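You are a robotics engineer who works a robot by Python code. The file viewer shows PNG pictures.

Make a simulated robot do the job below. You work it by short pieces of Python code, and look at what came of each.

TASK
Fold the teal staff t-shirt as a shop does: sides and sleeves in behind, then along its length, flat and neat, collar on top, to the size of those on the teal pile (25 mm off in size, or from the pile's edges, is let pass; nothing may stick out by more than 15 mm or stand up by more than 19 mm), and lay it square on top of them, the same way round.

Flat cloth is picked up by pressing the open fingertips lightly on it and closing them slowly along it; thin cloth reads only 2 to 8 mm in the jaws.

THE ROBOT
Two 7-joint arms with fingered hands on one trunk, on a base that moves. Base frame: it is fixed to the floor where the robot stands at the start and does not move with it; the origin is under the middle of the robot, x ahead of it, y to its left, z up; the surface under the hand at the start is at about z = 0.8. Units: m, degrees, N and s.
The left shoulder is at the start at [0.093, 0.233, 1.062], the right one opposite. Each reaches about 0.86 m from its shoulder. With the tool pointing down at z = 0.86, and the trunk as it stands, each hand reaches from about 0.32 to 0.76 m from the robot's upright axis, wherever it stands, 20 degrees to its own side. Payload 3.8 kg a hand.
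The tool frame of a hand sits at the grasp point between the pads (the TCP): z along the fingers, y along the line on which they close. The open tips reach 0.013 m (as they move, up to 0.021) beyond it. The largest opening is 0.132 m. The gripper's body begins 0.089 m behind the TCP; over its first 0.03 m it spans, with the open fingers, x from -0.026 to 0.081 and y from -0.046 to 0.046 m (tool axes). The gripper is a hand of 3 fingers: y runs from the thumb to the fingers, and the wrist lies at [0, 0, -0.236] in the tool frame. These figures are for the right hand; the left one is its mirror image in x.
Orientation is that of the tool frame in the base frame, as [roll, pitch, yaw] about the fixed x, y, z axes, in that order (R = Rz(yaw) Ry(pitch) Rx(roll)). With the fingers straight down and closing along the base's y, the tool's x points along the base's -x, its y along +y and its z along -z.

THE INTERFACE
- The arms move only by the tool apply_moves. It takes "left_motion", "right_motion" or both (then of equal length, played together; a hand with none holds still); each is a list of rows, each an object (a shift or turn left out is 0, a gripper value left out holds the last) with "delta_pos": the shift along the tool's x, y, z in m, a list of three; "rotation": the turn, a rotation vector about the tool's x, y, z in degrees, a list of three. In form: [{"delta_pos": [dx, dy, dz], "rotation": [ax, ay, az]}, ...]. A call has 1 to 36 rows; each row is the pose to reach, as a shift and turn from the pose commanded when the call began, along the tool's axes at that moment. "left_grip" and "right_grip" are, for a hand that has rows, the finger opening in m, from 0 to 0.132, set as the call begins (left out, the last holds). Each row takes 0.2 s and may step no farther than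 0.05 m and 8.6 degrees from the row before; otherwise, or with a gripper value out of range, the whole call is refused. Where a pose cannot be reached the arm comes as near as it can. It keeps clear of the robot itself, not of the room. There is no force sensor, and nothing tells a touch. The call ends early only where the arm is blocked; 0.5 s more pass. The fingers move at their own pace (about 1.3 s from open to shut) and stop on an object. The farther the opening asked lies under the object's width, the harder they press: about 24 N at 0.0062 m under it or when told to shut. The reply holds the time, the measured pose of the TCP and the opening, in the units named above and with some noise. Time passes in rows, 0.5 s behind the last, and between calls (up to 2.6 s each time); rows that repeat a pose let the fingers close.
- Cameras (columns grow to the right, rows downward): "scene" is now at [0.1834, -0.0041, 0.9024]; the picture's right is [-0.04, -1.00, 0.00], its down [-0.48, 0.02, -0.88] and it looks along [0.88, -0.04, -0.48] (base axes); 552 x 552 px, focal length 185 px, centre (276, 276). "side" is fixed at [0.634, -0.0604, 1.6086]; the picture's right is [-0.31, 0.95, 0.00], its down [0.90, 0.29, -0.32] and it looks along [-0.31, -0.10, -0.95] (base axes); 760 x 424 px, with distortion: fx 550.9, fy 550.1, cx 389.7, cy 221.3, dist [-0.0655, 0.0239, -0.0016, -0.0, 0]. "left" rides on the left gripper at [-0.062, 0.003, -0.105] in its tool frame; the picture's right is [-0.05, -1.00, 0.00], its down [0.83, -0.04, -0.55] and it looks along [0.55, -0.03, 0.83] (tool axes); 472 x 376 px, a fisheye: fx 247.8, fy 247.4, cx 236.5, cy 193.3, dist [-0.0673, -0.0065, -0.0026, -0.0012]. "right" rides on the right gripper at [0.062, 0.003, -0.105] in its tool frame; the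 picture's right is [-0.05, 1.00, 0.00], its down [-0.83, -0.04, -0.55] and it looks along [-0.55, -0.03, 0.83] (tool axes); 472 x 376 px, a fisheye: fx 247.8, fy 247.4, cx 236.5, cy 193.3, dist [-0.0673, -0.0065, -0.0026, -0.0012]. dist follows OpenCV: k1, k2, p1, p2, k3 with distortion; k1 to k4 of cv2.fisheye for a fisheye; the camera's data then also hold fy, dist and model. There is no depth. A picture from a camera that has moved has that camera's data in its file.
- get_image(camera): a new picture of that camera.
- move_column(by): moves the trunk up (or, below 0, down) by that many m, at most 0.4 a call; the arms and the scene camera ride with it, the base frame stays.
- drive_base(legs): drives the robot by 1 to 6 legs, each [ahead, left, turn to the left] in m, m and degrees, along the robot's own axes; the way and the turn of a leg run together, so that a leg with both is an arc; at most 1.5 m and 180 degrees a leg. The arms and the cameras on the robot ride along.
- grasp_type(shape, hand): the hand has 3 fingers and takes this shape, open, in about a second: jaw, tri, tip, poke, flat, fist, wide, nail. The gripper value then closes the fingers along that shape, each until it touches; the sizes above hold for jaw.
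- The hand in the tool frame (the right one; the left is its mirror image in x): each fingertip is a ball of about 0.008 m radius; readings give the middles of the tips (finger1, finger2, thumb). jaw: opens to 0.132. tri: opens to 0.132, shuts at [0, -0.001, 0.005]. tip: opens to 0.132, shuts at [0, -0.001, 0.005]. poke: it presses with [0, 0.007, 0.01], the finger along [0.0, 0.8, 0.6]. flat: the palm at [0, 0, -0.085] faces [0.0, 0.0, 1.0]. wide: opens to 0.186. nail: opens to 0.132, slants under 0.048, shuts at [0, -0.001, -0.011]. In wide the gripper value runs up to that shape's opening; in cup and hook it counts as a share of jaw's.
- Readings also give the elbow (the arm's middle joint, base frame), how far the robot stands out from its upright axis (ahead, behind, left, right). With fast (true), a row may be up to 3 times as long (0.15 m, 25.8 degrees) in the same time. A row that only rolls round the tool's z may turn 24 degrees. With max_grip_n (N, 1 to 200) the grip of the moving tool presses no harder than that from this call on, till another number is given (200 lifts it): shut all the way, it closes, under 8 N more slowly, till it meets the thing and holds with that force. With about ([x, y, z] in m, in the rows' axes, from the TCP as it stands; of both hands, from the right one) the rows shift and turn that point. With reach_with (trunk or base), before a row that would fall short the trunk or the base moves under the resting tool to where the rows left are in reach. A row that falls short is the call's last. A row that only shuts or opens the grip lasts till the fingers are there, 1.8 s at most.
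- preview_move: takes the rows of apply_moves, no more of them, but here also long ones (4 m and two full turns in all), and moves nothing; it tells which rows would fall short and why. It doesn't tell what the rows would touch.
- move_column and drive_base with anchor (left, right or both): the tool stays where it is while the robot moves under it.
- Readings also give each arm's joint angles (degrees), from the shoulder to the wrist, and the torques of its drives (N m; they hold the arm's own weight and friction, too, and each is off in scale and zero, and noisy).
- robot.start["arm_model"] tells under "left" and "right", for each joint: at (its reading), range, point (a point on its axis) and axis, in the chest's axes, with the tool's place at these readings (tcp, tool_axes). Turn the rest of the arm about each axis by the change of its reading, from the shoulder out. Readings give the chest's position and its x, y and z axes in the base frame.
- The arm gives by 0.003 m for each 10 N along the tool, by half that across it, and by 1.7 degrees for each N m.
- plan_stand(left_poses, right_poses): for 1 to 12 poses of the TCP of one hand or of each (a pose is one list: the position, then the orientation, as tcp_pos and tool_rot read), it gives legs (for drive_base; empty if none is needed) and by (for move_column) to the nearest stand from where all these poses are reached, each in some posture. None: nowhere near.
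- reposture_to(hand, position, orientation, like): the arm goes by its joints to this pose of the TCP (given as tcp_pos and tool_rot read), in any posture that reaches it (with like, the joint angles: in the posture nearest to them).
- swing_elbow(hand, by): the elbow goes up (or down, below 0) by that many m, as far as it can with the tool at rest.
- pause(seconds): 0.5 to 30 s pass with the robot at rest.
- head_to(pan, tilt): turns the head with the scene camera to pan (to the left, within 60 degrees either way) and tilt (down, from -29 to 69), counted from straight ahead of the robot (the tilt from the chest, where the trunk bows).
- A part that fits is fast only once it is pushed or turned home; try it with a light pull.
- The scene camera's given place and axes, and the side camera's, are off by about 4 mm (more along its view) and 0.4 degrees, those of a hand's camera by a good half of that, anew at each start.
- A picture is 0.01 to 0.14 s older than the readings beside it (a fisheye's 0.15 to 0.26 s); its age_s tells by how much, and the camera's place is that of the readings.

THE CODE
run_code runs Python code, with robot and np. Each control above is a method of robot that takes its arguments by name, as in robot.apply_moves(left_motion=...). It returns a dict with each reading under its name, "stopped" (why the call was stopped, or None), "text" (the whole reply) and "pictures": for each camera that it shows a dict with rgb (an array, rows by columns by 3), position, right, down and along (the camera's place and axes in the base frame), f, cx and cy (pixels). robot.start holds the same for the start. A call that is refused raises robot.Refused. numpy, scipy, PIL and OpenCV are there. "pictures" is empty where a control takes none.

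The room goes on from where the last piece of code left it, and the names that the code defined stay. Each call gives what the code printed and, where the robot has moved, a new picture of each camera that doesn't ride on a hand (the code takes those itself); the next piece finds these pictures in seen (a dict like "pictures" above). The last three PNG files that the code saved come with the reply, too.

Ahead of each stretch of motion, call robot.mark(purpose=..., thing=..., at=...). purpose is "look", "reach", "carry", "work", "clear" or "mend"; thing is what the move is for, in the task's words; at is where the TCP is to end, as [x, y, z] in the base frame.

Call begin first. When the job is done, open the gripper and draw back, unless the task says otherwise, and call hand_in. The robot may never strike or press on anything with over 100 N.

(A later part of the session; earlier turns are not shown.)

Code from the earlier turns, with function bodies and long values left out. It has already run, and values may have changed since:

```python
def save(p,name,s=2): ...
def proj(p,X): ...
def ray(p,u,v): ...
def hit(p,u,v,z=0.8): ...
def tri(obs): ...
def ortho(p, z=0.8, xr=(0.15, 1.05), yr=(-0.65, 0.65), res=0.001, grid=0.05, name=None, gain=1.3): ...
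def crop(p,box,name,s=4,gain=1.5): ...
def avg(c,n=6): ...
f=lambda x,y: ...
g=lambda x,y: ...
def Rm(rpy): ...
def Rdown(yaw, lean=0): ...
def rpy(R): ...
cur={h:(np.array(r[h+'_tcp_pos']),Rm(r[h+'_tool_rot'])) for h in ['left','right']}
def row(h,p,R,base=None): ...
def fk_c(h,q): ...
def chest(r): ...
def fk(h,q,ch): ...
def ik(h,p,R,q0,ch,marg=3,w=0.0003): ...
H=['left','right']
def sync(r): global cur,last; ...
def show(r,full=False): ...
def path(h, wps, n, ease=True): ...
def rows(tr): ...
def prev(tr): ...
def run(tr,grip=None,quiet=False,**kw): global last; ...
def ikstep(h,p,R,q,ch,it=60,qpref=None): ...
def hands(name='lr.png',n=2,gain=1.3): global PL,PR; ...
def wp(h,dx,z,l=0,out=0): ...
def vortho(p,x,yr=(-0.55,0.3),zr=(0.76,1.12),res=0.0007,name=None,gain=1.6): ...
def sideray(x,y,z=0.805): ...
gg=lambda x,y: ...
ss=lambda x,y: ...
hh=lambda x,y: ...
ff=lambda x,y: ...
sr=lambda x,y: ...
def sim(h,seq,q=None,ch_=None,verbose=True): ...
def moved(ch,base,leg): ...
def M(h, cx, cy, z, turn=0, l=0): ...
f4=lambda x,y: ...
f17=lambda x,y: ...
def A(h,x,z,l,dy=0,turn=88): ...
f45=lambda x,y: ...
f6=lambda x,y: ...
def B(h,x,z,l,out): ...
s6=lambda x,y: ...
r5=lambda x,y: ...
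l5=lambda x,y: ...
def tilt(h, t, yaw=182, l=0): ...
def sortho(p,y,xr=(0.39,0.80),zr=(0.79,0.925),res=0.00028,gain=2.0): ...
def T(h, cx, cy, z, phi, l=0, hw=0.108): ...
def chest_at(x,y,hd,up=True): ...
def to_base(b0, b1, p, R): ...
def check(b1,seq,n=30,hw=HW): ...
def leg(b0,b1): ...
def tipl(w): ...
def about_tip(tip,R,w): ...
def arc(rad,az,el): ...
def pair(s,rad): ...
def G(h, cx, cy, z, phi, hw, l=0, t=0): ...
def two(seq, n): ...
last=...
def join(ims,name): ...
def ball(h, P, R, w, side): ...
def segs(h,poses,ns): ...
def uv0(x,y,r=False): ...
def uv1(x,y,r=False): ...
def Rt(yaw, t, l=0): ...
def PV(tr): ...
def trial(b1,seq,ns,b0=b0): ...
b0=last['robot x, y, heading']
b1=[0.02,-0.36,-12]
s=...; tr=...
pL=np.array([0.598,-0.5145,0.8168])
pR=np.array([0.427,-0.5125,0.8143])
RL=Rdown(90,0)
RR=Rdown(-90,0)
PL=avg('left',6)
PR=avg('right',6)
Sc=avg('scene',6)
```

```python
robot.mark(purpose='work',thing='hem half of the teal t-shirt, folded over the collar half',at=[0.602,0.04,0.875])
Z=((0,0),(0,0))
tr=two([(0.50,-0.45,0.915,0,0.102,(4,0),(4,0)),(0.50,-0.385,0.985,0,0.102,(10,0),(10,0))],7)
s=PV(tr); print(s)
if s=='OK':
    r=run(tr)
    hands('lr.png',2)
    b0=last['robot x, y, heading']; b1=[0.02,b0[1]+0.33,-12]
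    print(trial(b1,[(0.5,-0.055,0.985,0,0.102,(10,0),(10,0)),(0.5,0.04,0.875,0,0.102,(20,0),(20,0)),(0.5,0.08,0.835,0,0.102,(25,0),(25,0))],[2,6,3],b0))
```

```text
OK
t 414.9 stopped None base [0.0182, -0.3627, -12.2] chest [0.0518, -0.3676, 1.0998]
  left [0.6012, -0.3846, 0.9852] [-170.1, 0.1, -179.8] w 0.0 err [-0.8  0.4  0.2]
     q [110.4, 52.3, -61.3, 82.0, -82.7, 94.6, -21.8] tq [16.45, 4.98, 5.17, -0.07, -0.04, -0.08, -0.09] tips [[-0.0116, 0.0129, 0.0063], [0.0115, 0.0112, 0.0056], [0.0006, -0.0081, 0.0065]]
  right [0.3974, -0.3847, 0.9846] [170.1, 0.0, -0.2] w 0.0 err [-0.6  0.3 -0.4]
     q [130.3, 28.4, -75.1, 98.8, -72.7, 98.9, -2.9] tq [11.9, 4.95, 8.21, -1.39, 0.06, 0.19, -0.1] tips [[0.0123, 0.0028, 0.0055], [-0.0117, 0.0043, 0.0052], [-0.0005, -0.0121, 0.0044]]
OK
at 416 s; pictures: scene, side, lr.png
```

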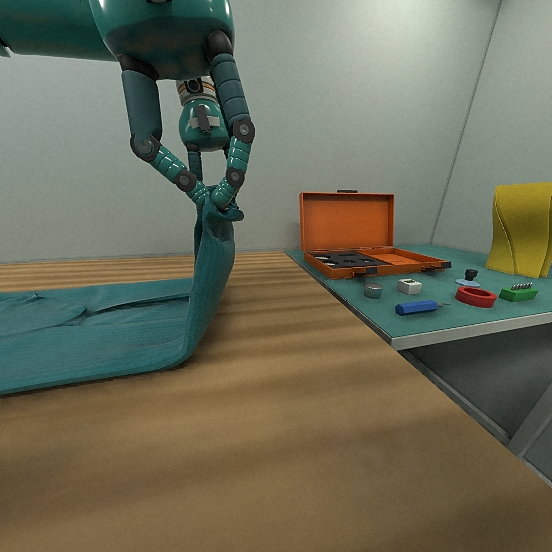

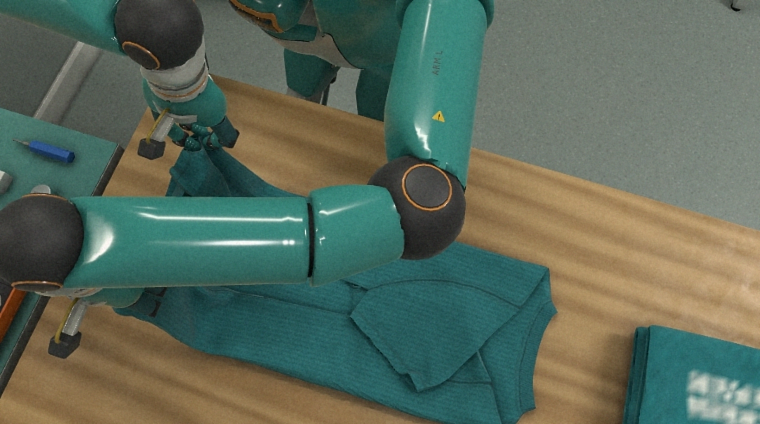

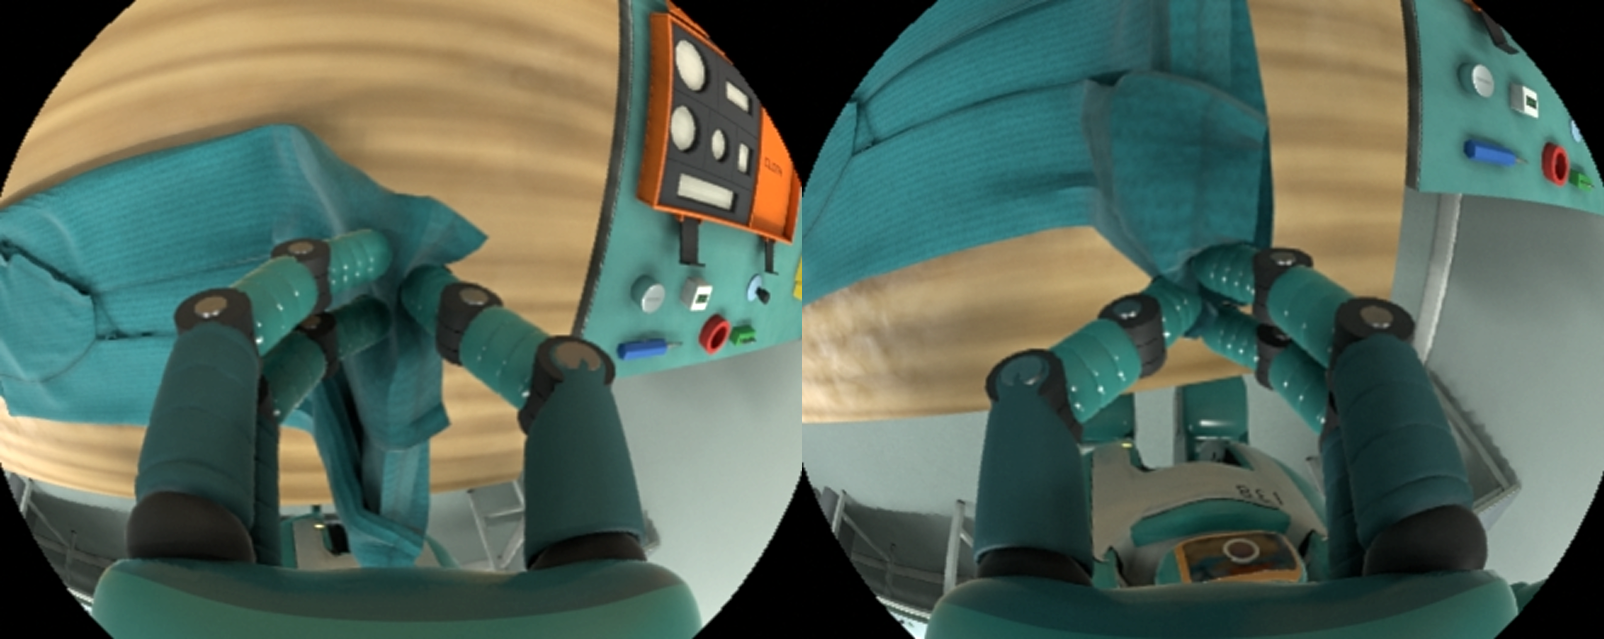

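```python
r=robot.drive_base(legs=[leg(b0,[b0[0],b0[1]+0.33,b0[2]])]); sync(r); show(r)
tr=two([(0.50,0.0,0.93,0,0.102,(16,0),(16,0)),(0.50,0.045,0.875,0,0.102,(22,0),(22,0))],7)
s=PV(tr); print(s)
if s=='OK' and not r['stopped']:
    r=run(tr)
    S=avg('side',5); ortho(S,0.81,(0.25,0.72),(-0.4,0.25),0.0006,0.05,'o.png',1.4)
    hands('lr.png',2)
```

```text
t 419.0 stopped None base [0.0168, -0.032, -12.2] chest [0.0517, -0.038, 1.1]
  left [0.601, -0.0543, 0.9854] [-170.2, 0.0, -179.7] w 0.0 err [0. 0. 0.]
     q [110.5, 52.2, -61.4, 81.9, -82.7, 94.7, -21.8] tq [16.91, 5.14, 5.28, 0.22, -0.06, -0.08, -0.07] tips [[-0.0116, 0.0129, 0.0063], [0.0115, 0.0112, 0.0056], [0.0006, -0.0081, 0.0065]]
  right [0.3972, -0.0544, 0.9847] [170.2, 0.0, -0.1] w 0.0 err [0. 0. 0.]
     q [130.3, 28.5, -75.1, 98.9, -72.8, 98.9, -2.9] tq [12.19, 5.27, 8.29, -1.31, 0.14, 0.25, -0.02] tips [[0.0123, 0.0028, 0.0055], [-0.0117, 0.0043, 0.0052], [-0.0005, -0.0121, 0.0044]]
OK
t 420.9 stopped None base [0.0168, -0.0317, -12.2] chest [0.0515, -0.0372, 1.0998]
  left [0.6022, 0.0452, 0.8759] [-157.9, 0.2, 179.9] w 0.0 err [0.2 0.2 0.9]
     q [86.3, 70.6, -55.5, 95.7, -80.7, 74.2, -35.1] tq [12.99, 8.23, 5.83, 1.02, 0.04, -0.21, -0.1] tips [[-0.0122, 0.0112, 0.0064], [0.0115, 0.0112, 0.0056], [0.0006, -0.0081, 0.0065]]
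  right [0.3982, 0.0454, 0.8747] [157.9, -0.1, 0.0] w 0.0 err [ 0.2  0.4 -0.3]
     q [128.9, -1.2, -86.3, 71.2, -79.1, 99.8, -4.5] tq [11.28, 6.35, 7.1, -0.86, 0.16, 0.48, 0.02] tips [[0.0123, 0.0028, 0.0055], [-0.0117, 0.0043, 0.0052], [0.0002, -0.011, 0.0039]]
at 421 s; pictures: scene, side, o.png, lr.png
```

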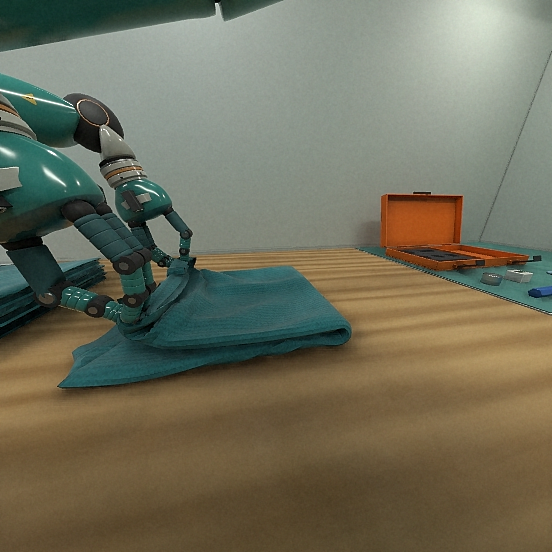

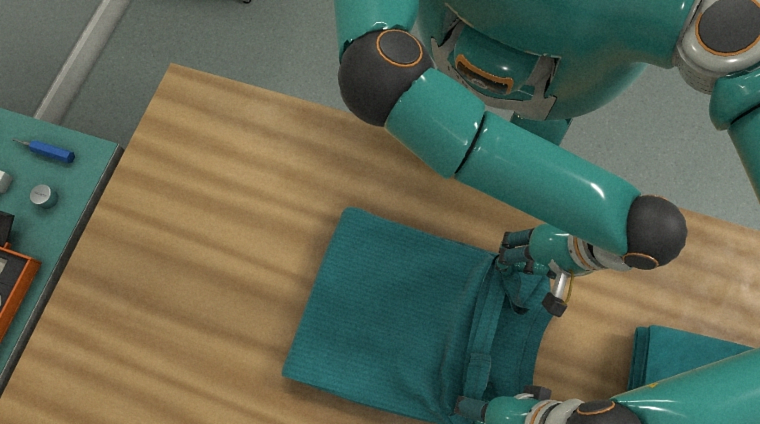

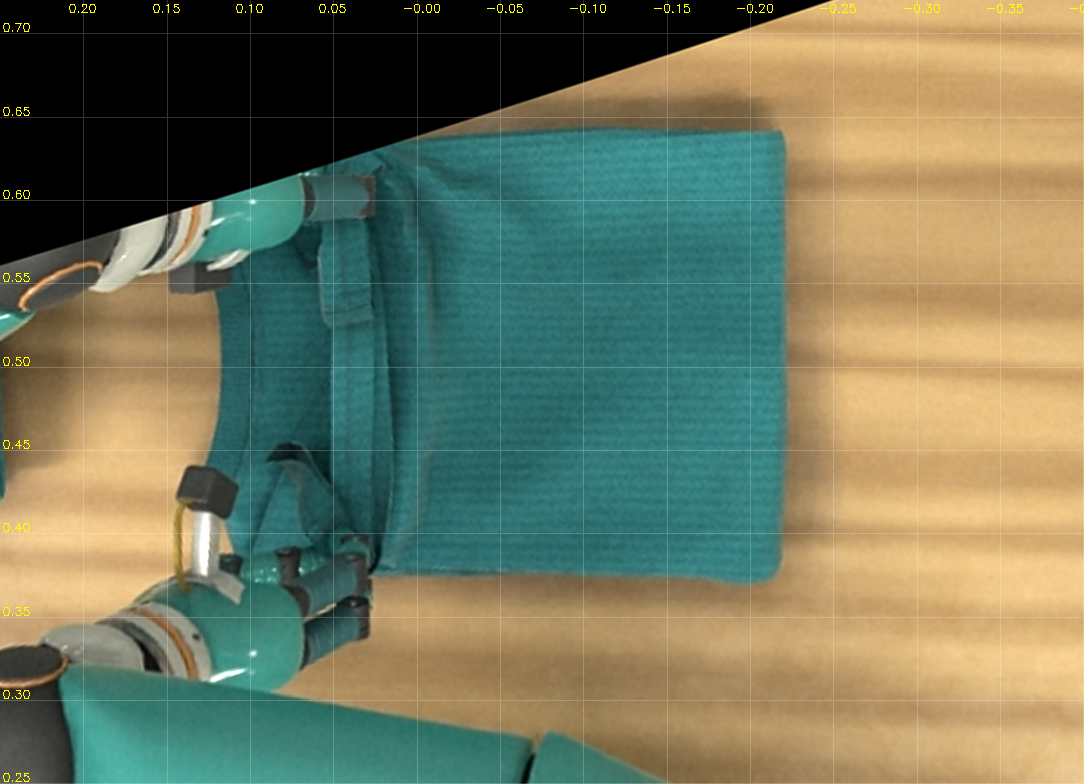

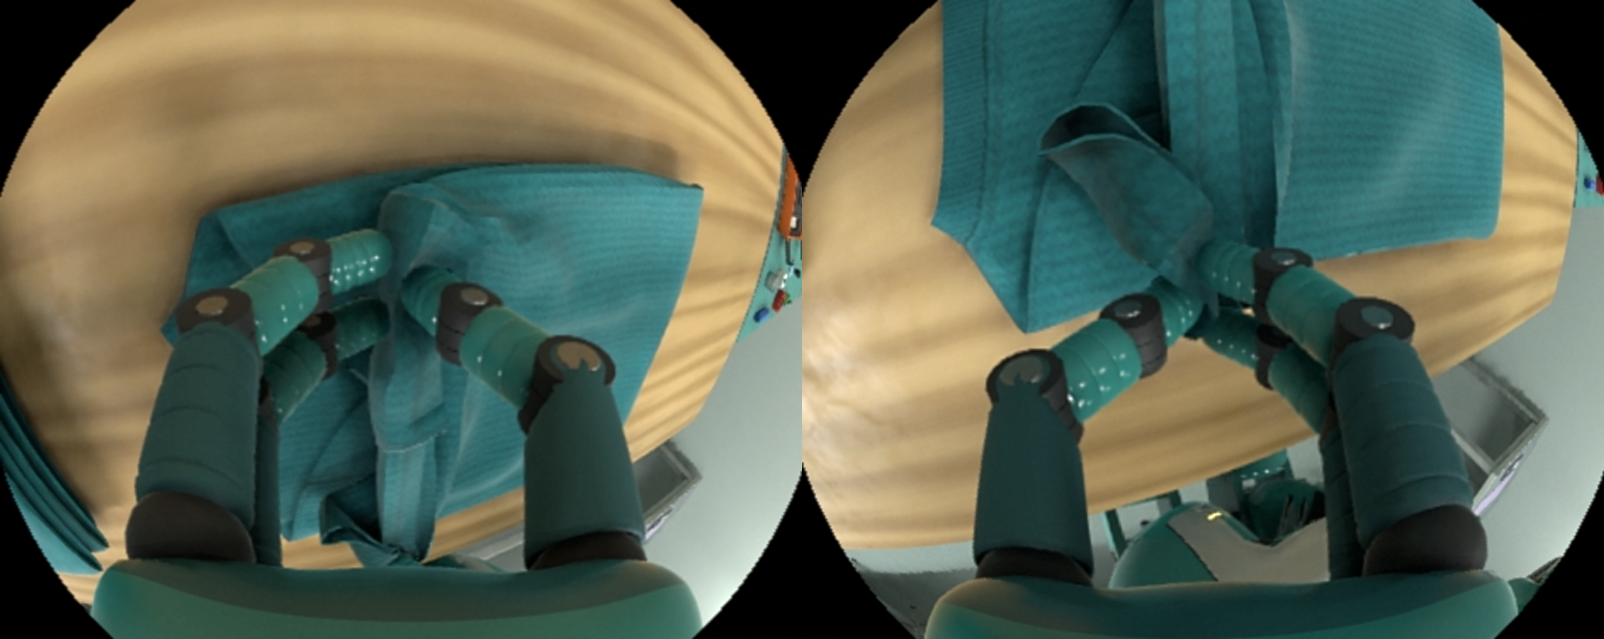

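```python
robot.mark(purpose='work',thing='hem half of the teal t-shirt, folded over the collar half',at=[0.602,0.078,0.836])
tr=two([(0.50,0.068,0.855,0,0.102,(23,0),(23,0)),(0.50,0.079,0.837,0,0.102,(24,0),(24,0))],5)
s=PV(tr); print(s)
if s=='OK':
    r=run(tr)
    S=avg('side',5); ortho(S,0.81,(0.25,0.72),(-0.4,0.25),0.0006,0.05,'o.png',1.4)
    hands('lr.png',2)
```

```text
OK
t 422.7 stopped None base [0.0168, -0.0317, -12.2] chest [0.0515, -0.0373, 1.0998]
  left [0.6018, 0.0796, 0.8371] [-156.0, 0.2, 179.9] w 0.0 err [-0.2  0.6  0.1]
     q [79.0, 74.0, -54.7, 95.7, -79.4, 68.7, -41.9] tq [11.95, 9.2, 5.74, 0.71, 0.03, -0.06, -0.11] tips [[-0.0122, 0.0112, 0.0064], [0.0115, 0.0112, 0.0056], [0.0006, -0.0081, 0.0065]]
  right [0.3981, 0.0792, 0.837] [156.2, 0.0, -0.1] w 0.0 err [0.1 0.2 0. ]
     q [127.1, -11.8, -89.2, 56.8, -80.8, 99.5, -8.7] tq [10.65, 5.89, 6.23, -0.88, 0.04, 0.27, 0.02] tips [[0.0123, 0.0028, 0.0055], [-0.0117, 0.0043, 0.0052], [0.0002, -0.011, 0.0039]]
at 423 s; pictures: scene, side, o.png, lr.png
```

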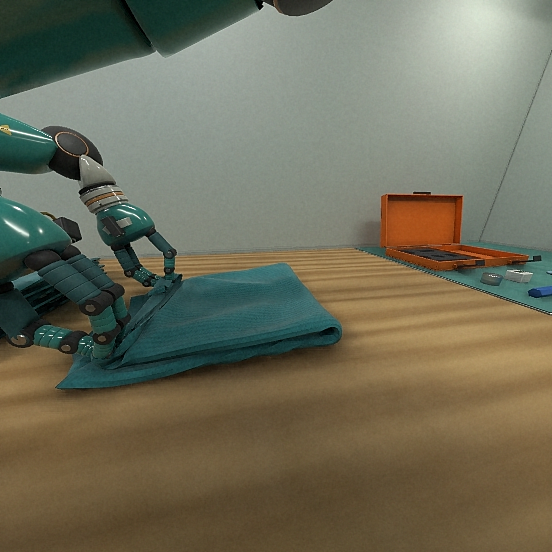

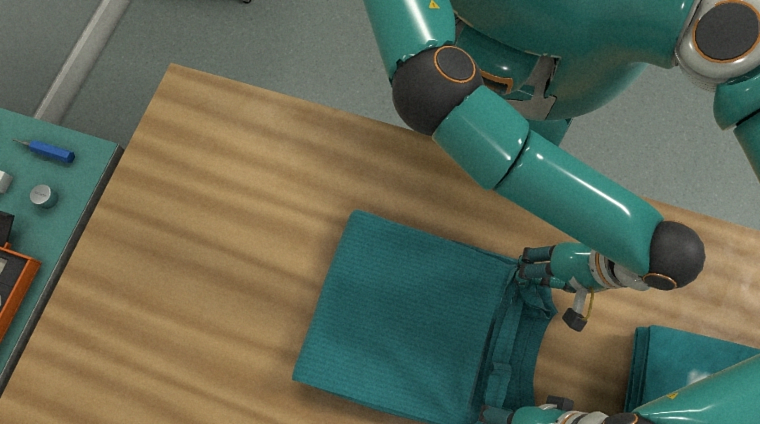

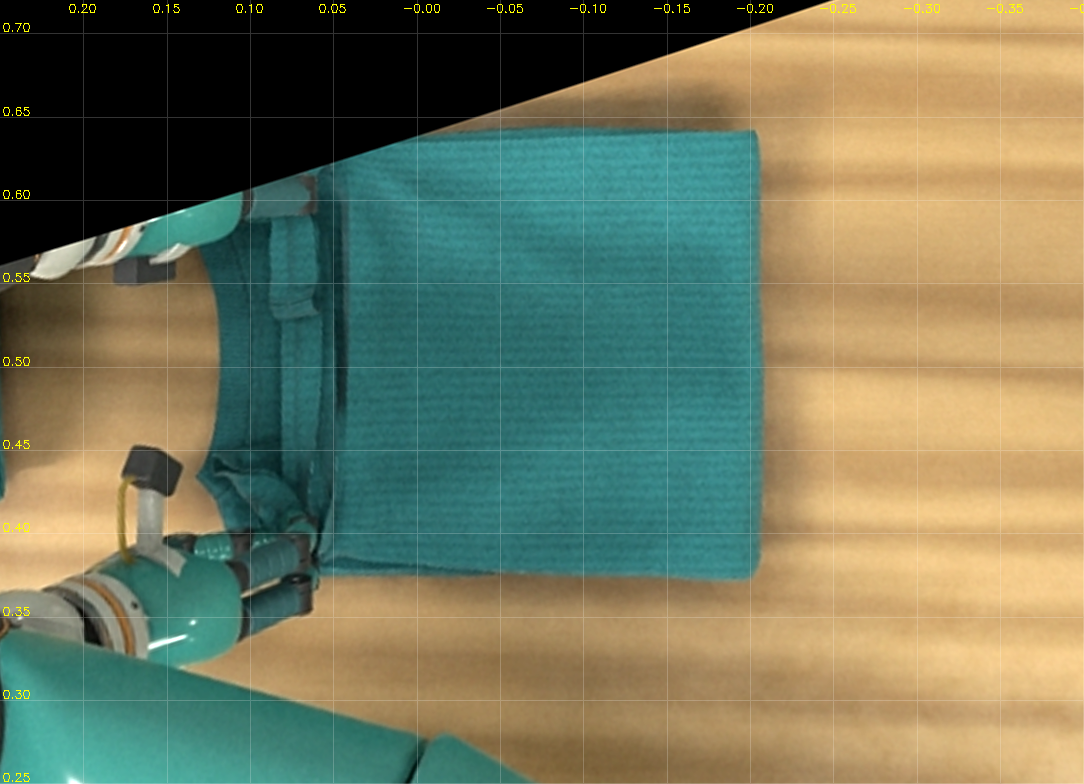

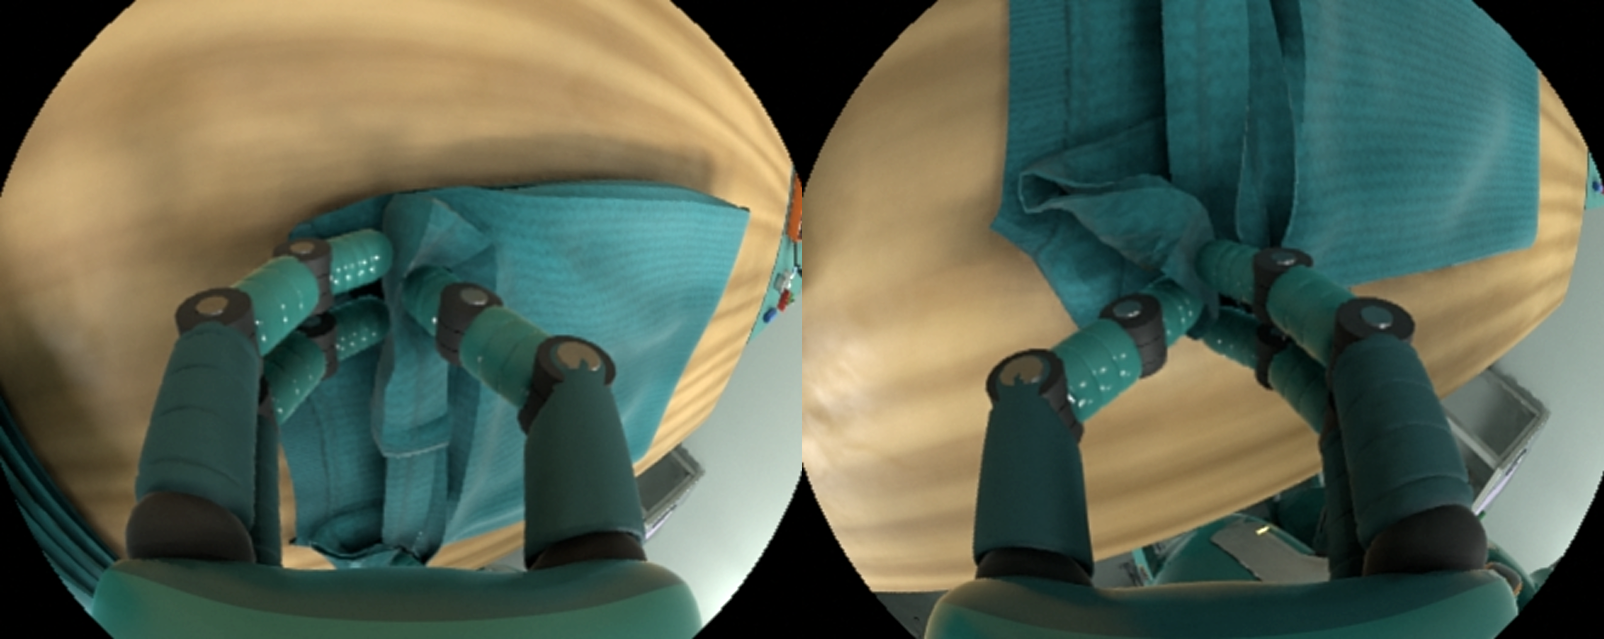

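```python
robot.mark(purpose='clear',thing='hem of the teal t-shirt',at=[0.602,0.05,0.885])
r=run({h:[cur[h]]*2 for h in H},grip=0.036,quiet=True)
tr=two([(0.50,0.082,0.872,0,0.102,(14,0),(14,0)),(0.50,0.045,0.882,0,0.098,(-18,0),(-18,0))],8)
s=PV(tr); print(s)
if s=='OK':
    r=run(tr)
    S=avg('side',5); ortho(S,0.81,(0.25,0.72),(-0.4,0.25),0.0006,0.05,'o.png',1.4)
    hands('lr.png',3)
    a=ortho(PL,0.815,(0.33,0.68),(-0.1,0.2),0.0005,0.05,None,1.5)
    b=ortho(PR,0.815,(0.33,0.68),(-0.1,0.2),0.0005,0.05,None,1.5)
    join([a,b],'ol.png')
```

```text
OK
t 426.2 stopped None base [0.0168, -0.0317, -12.2] chest [0.051, -0.037, 1.1008]
  left [0.5978, 0.0458, 0.8824] [162.0, 0.3, 179.8] w 0.036 err [-0.2  0.8  0.4]
     q [107.6, 51.2, -76.7, 84.9, -93.5, 103.4, -21.4] tq [16.37, 5.54, 4.7, 0.13, -0.18, 0.29, -0.11] tips [[-0.0118, 0.0258, 0.0048], [0.0116, 0.0259, 0.0067], [-0.0006, -0.0272, 0.0043]]
  right [0.4014, 0.0454, 0.8828] [-162.1, -0.1, 0.1] w 0.0363 err [-0.6  0.4  0.8]
     q [113.7, 26.1, -75.9, 103.1, -88.9, 70.3, -0.9] tq [12.4, 4.12, 8.88, -0.15, -0.06, -0.26, 0.01] tips [[0.012, 0.0259, 0.0058], [-0.0117, 0.025, 0.0059], [-0.0005, -0.0266, 0.0042]]
at 426 s; pictures: scene, side, o.png, lr.png, ol.png
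```

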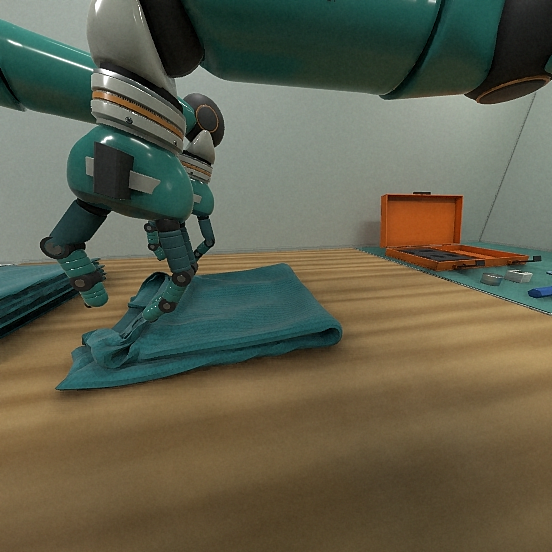

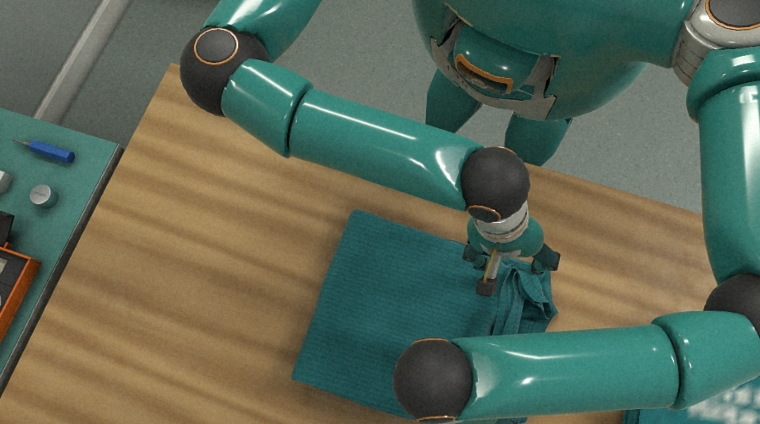

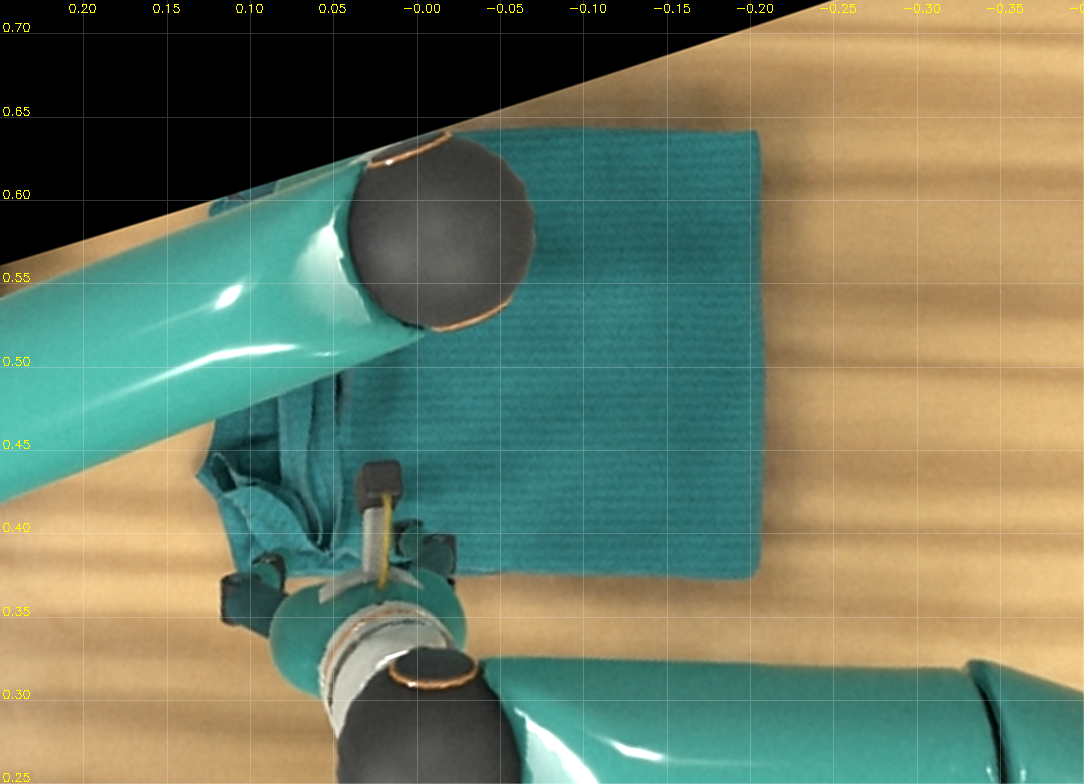

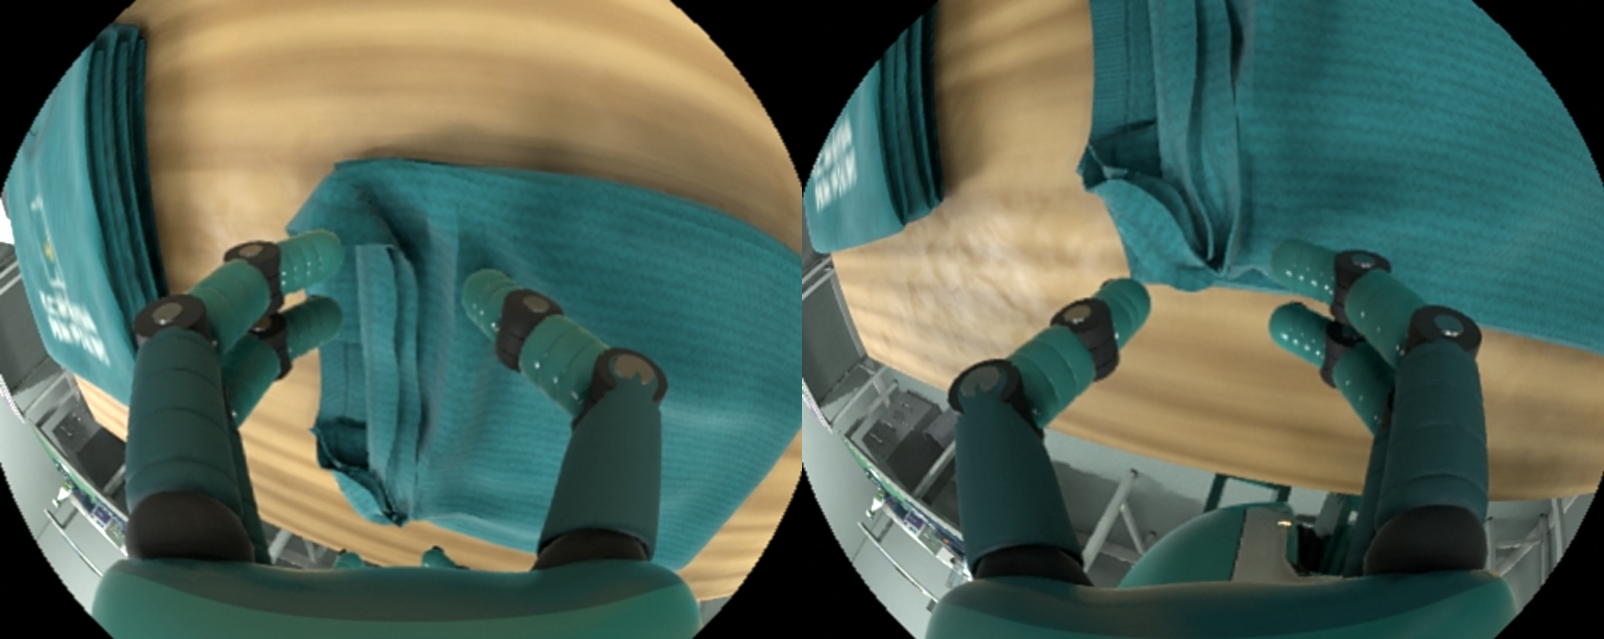

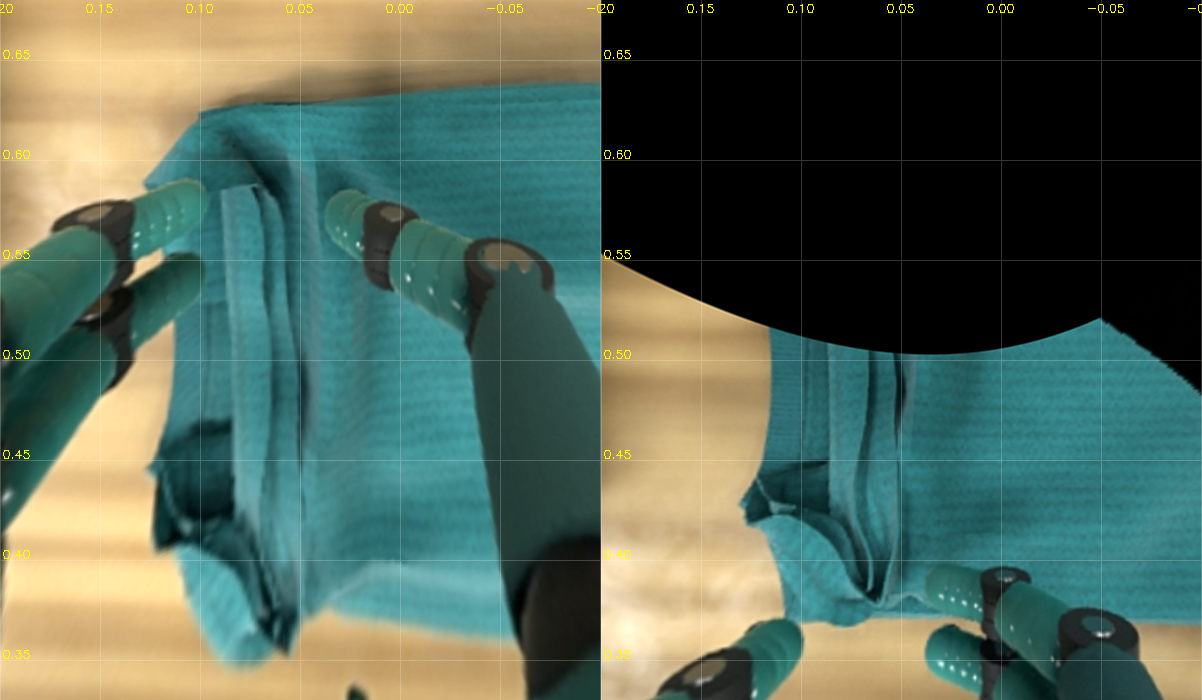

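```python
PL=avg('left',6);PR=avg('right',6);Sc=avg('scene',6)
crop(PL,(150,80,320,330),'c1.png',4,1.7)
crop(PR,(140,0,310,190),'c2.png',5,1.7)
crop(Sc,(40,250,240,400),'c3.png',6,1.7)
```

```text
at 426 s; pictures: c1.png, c2.png, c3.png
```

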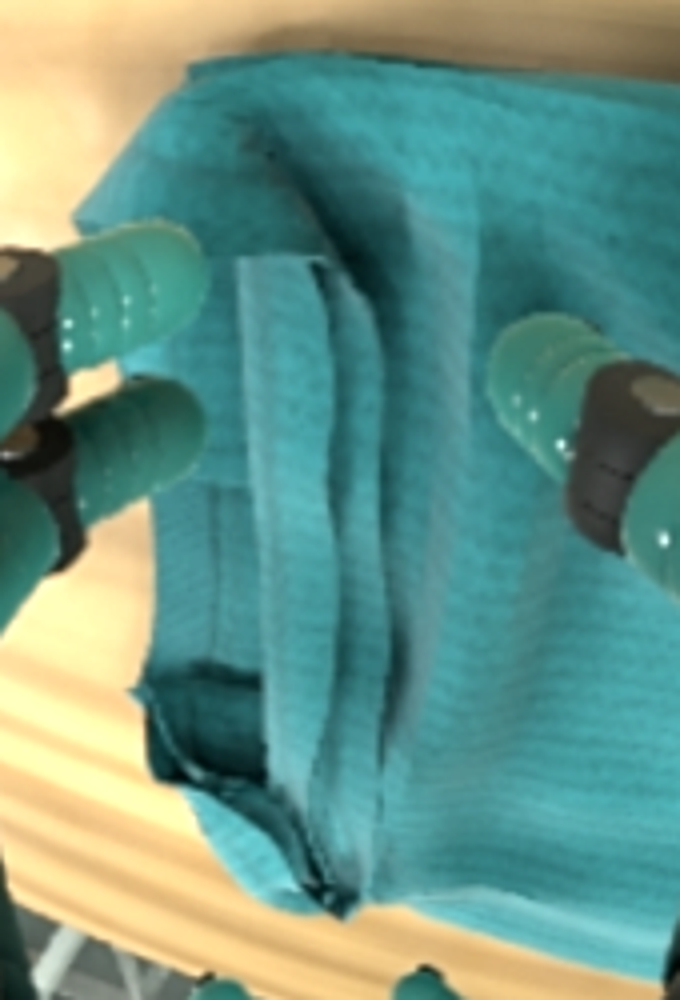

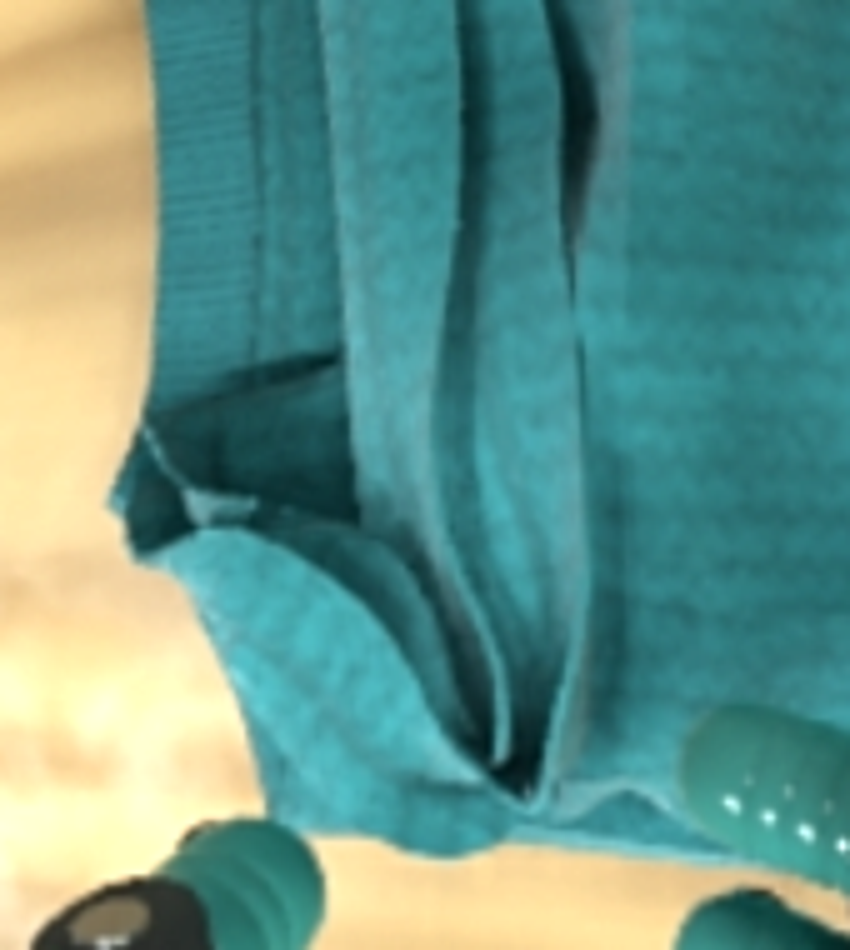

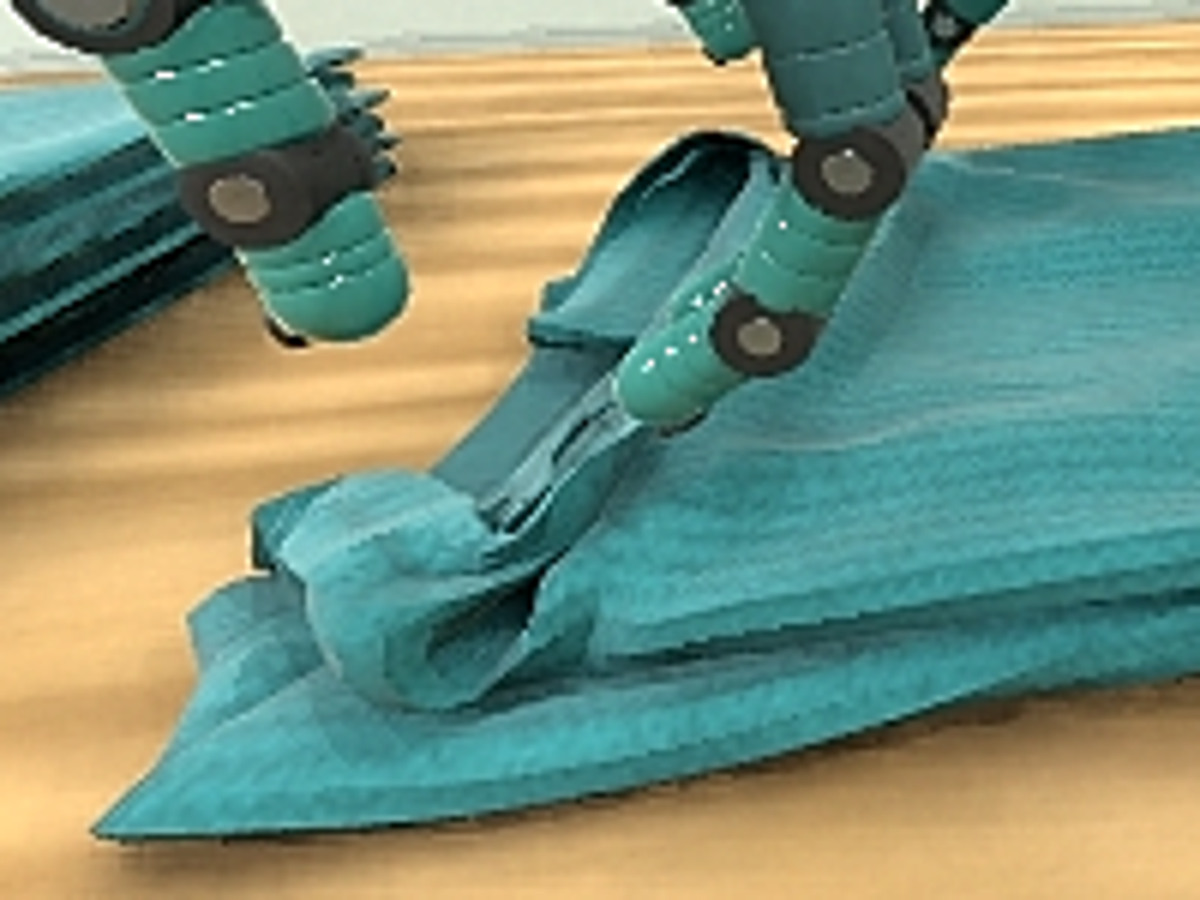

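```python
robot.mark(purpose='work',thing='folded-back hem of the teal t-shirt',at=[0.565,0.14,0.875])
RL=Rdown(90,20); RR=Rdown(-90,-20)
xl,xr=0.56,0.408
tr={'left':segs('left',[ball('left',(xl,0.022,0.829),RL,0.036,-1),ball('left',(xl,0.06,0.8255),RL,0.036,-1),ball('left',(xl,0.115,0.8235),RL,0.036,-1),ball('left',(xl,0.125,0.865),RL,0.036,-1)],[4,3,5,3]),
    'right':segs('right',[ball('right',(xr,0.022,0.829),RR,0.036,1),ball('right',(xr,0.06,0.8255),RR,0.036,1),ball('right',(xr,0.115,0.8235),RR,0.036,1),ball('right',(xr,0.125,0.865),RR,0.036,1)],[4,3,5,3])}
s=PV(tr); print(s)
if s=='OK':
    r=run(tr)
    S=avg('side',5); ortho(S,0.81,(0.25,0.72),(-0.4,0.25),0.0006,0.05,'o.png',1.4)
    hands('lr.png',3)
    a=ortho(PL,0.815,(0.33,0.68),(-0.1,0.2),0.0005,0.05,None,1.5)
    b=ortho(PR,0.815,(0.33,0.68),(-0.1,0.2),0.0005,0.05,None,1.5)
    join([a,b],'ol.png')
```

```text
OK
t 429.5 stopped None base [0.0168, -0.0317, -12.2] chest [0.0511, -0.0372, 1.1003]
  left [0.5602, 0.149, 0.8799] [160.1, -0.1, 179.8] w 0.0365 err [ 0.2  0.8 -0.6]
     q [105.7, 69.4, -80.0, 103.7, -91.8, 100.5, -20.7] tq [14.17, 4.75, 5.4, -0.51, -0.1, 0.57, -0.07] tips [[-0.0118, 0.0258, 0.0048], [0.0116, 0.0259, 0.0067], [0.0009, -0.0281, 0.0033]]
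  right [0.4075, 0.1491, 0.8786] [-160.1, -0.1, 0.2] w 0.036 err [-0.5  0.9 -0.1]
     q [116.2, 9.0, -74.9, 84.7, -90.2, 69.4, -2.3] tq [12.77, 3.89, 9.08, -0.21, 0.05, -0.16, -0.03] tips [[0.012, 0.0259, 0.0058], [-0.0117, 0.025, 0.0059], [-0.0005, -0.0266, 0.0042]]
at 430 s; pictures: scene, side, o.png, lr.png, ol.png
```

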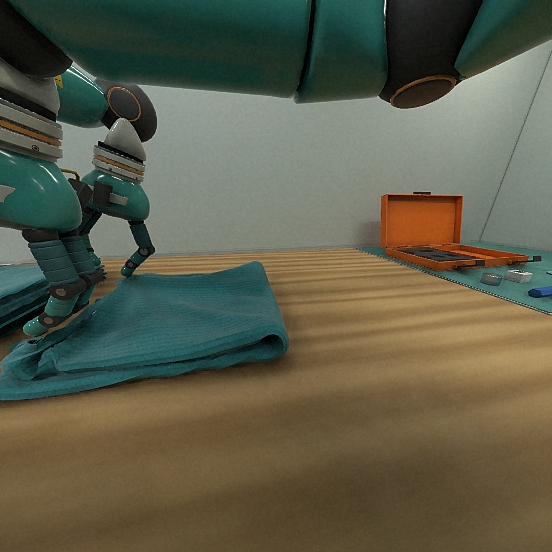

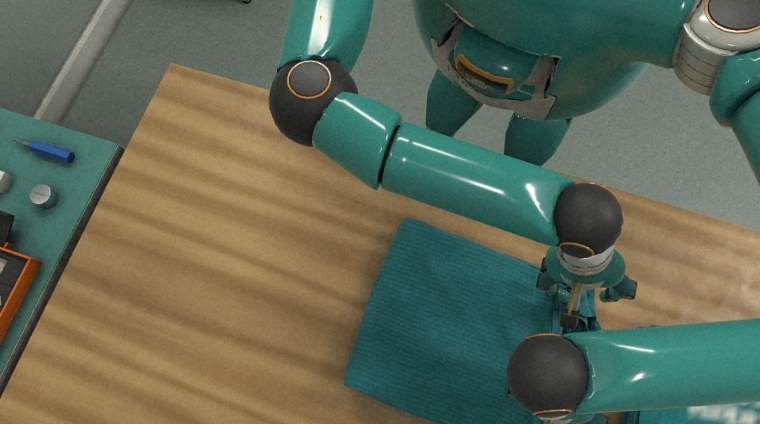

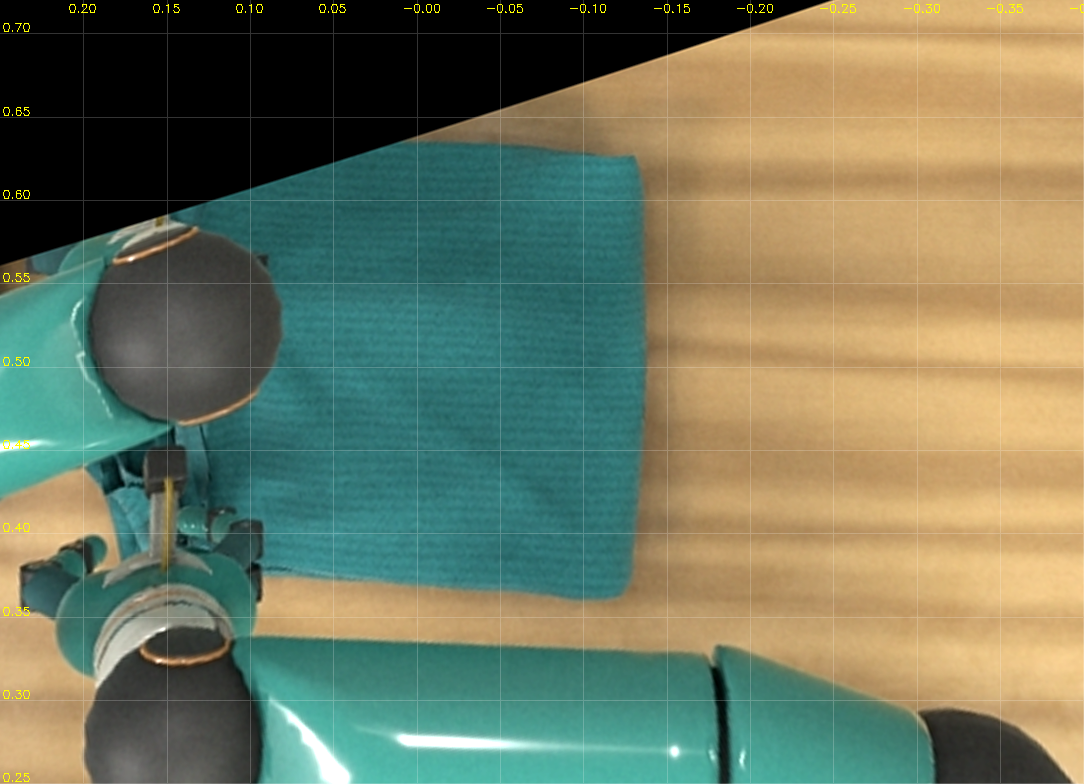

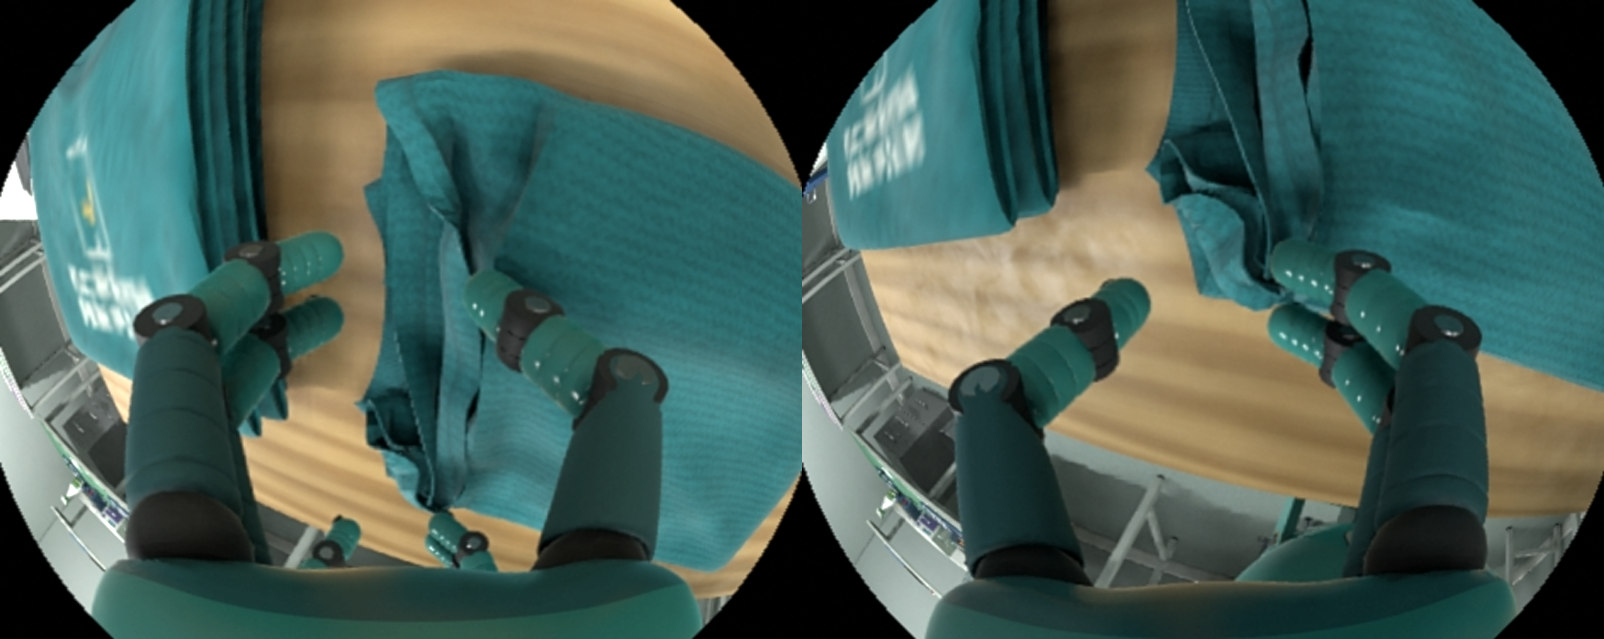

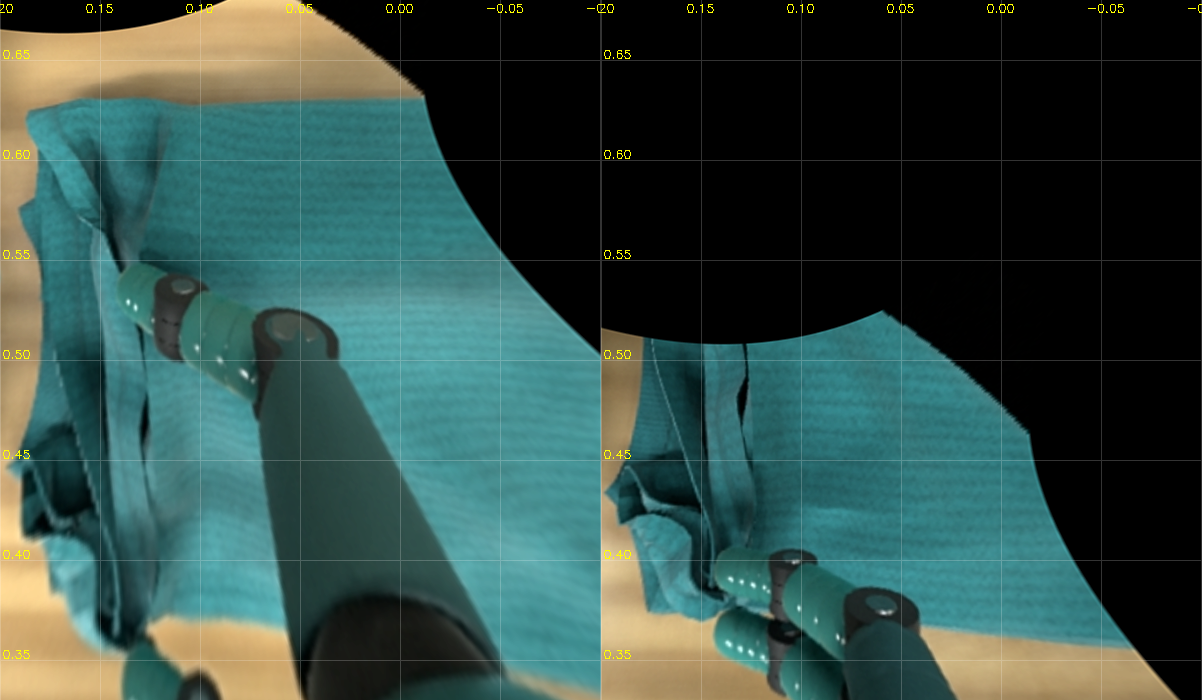

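```python
PL=avg('left',8);PR=avg('right',8);Sc=avg('scene',8)
crop(PL,(190,30,350,330),'c1.png',4,1.7)
crop(PR,(180,0,340,200),'c2.png',5,1.7)
crop(Sc,(0,250,300,410),'c3.png',5,1.7)
print(PL['position'],PR['position'],Sc['position'])
```

```text
[0.622 0.116 0.978] [0.469 0.111 0.975] [ 0.207 -0.07   0.972]
at 430 s; pictures: c1.png, c2.png, c3.png
```

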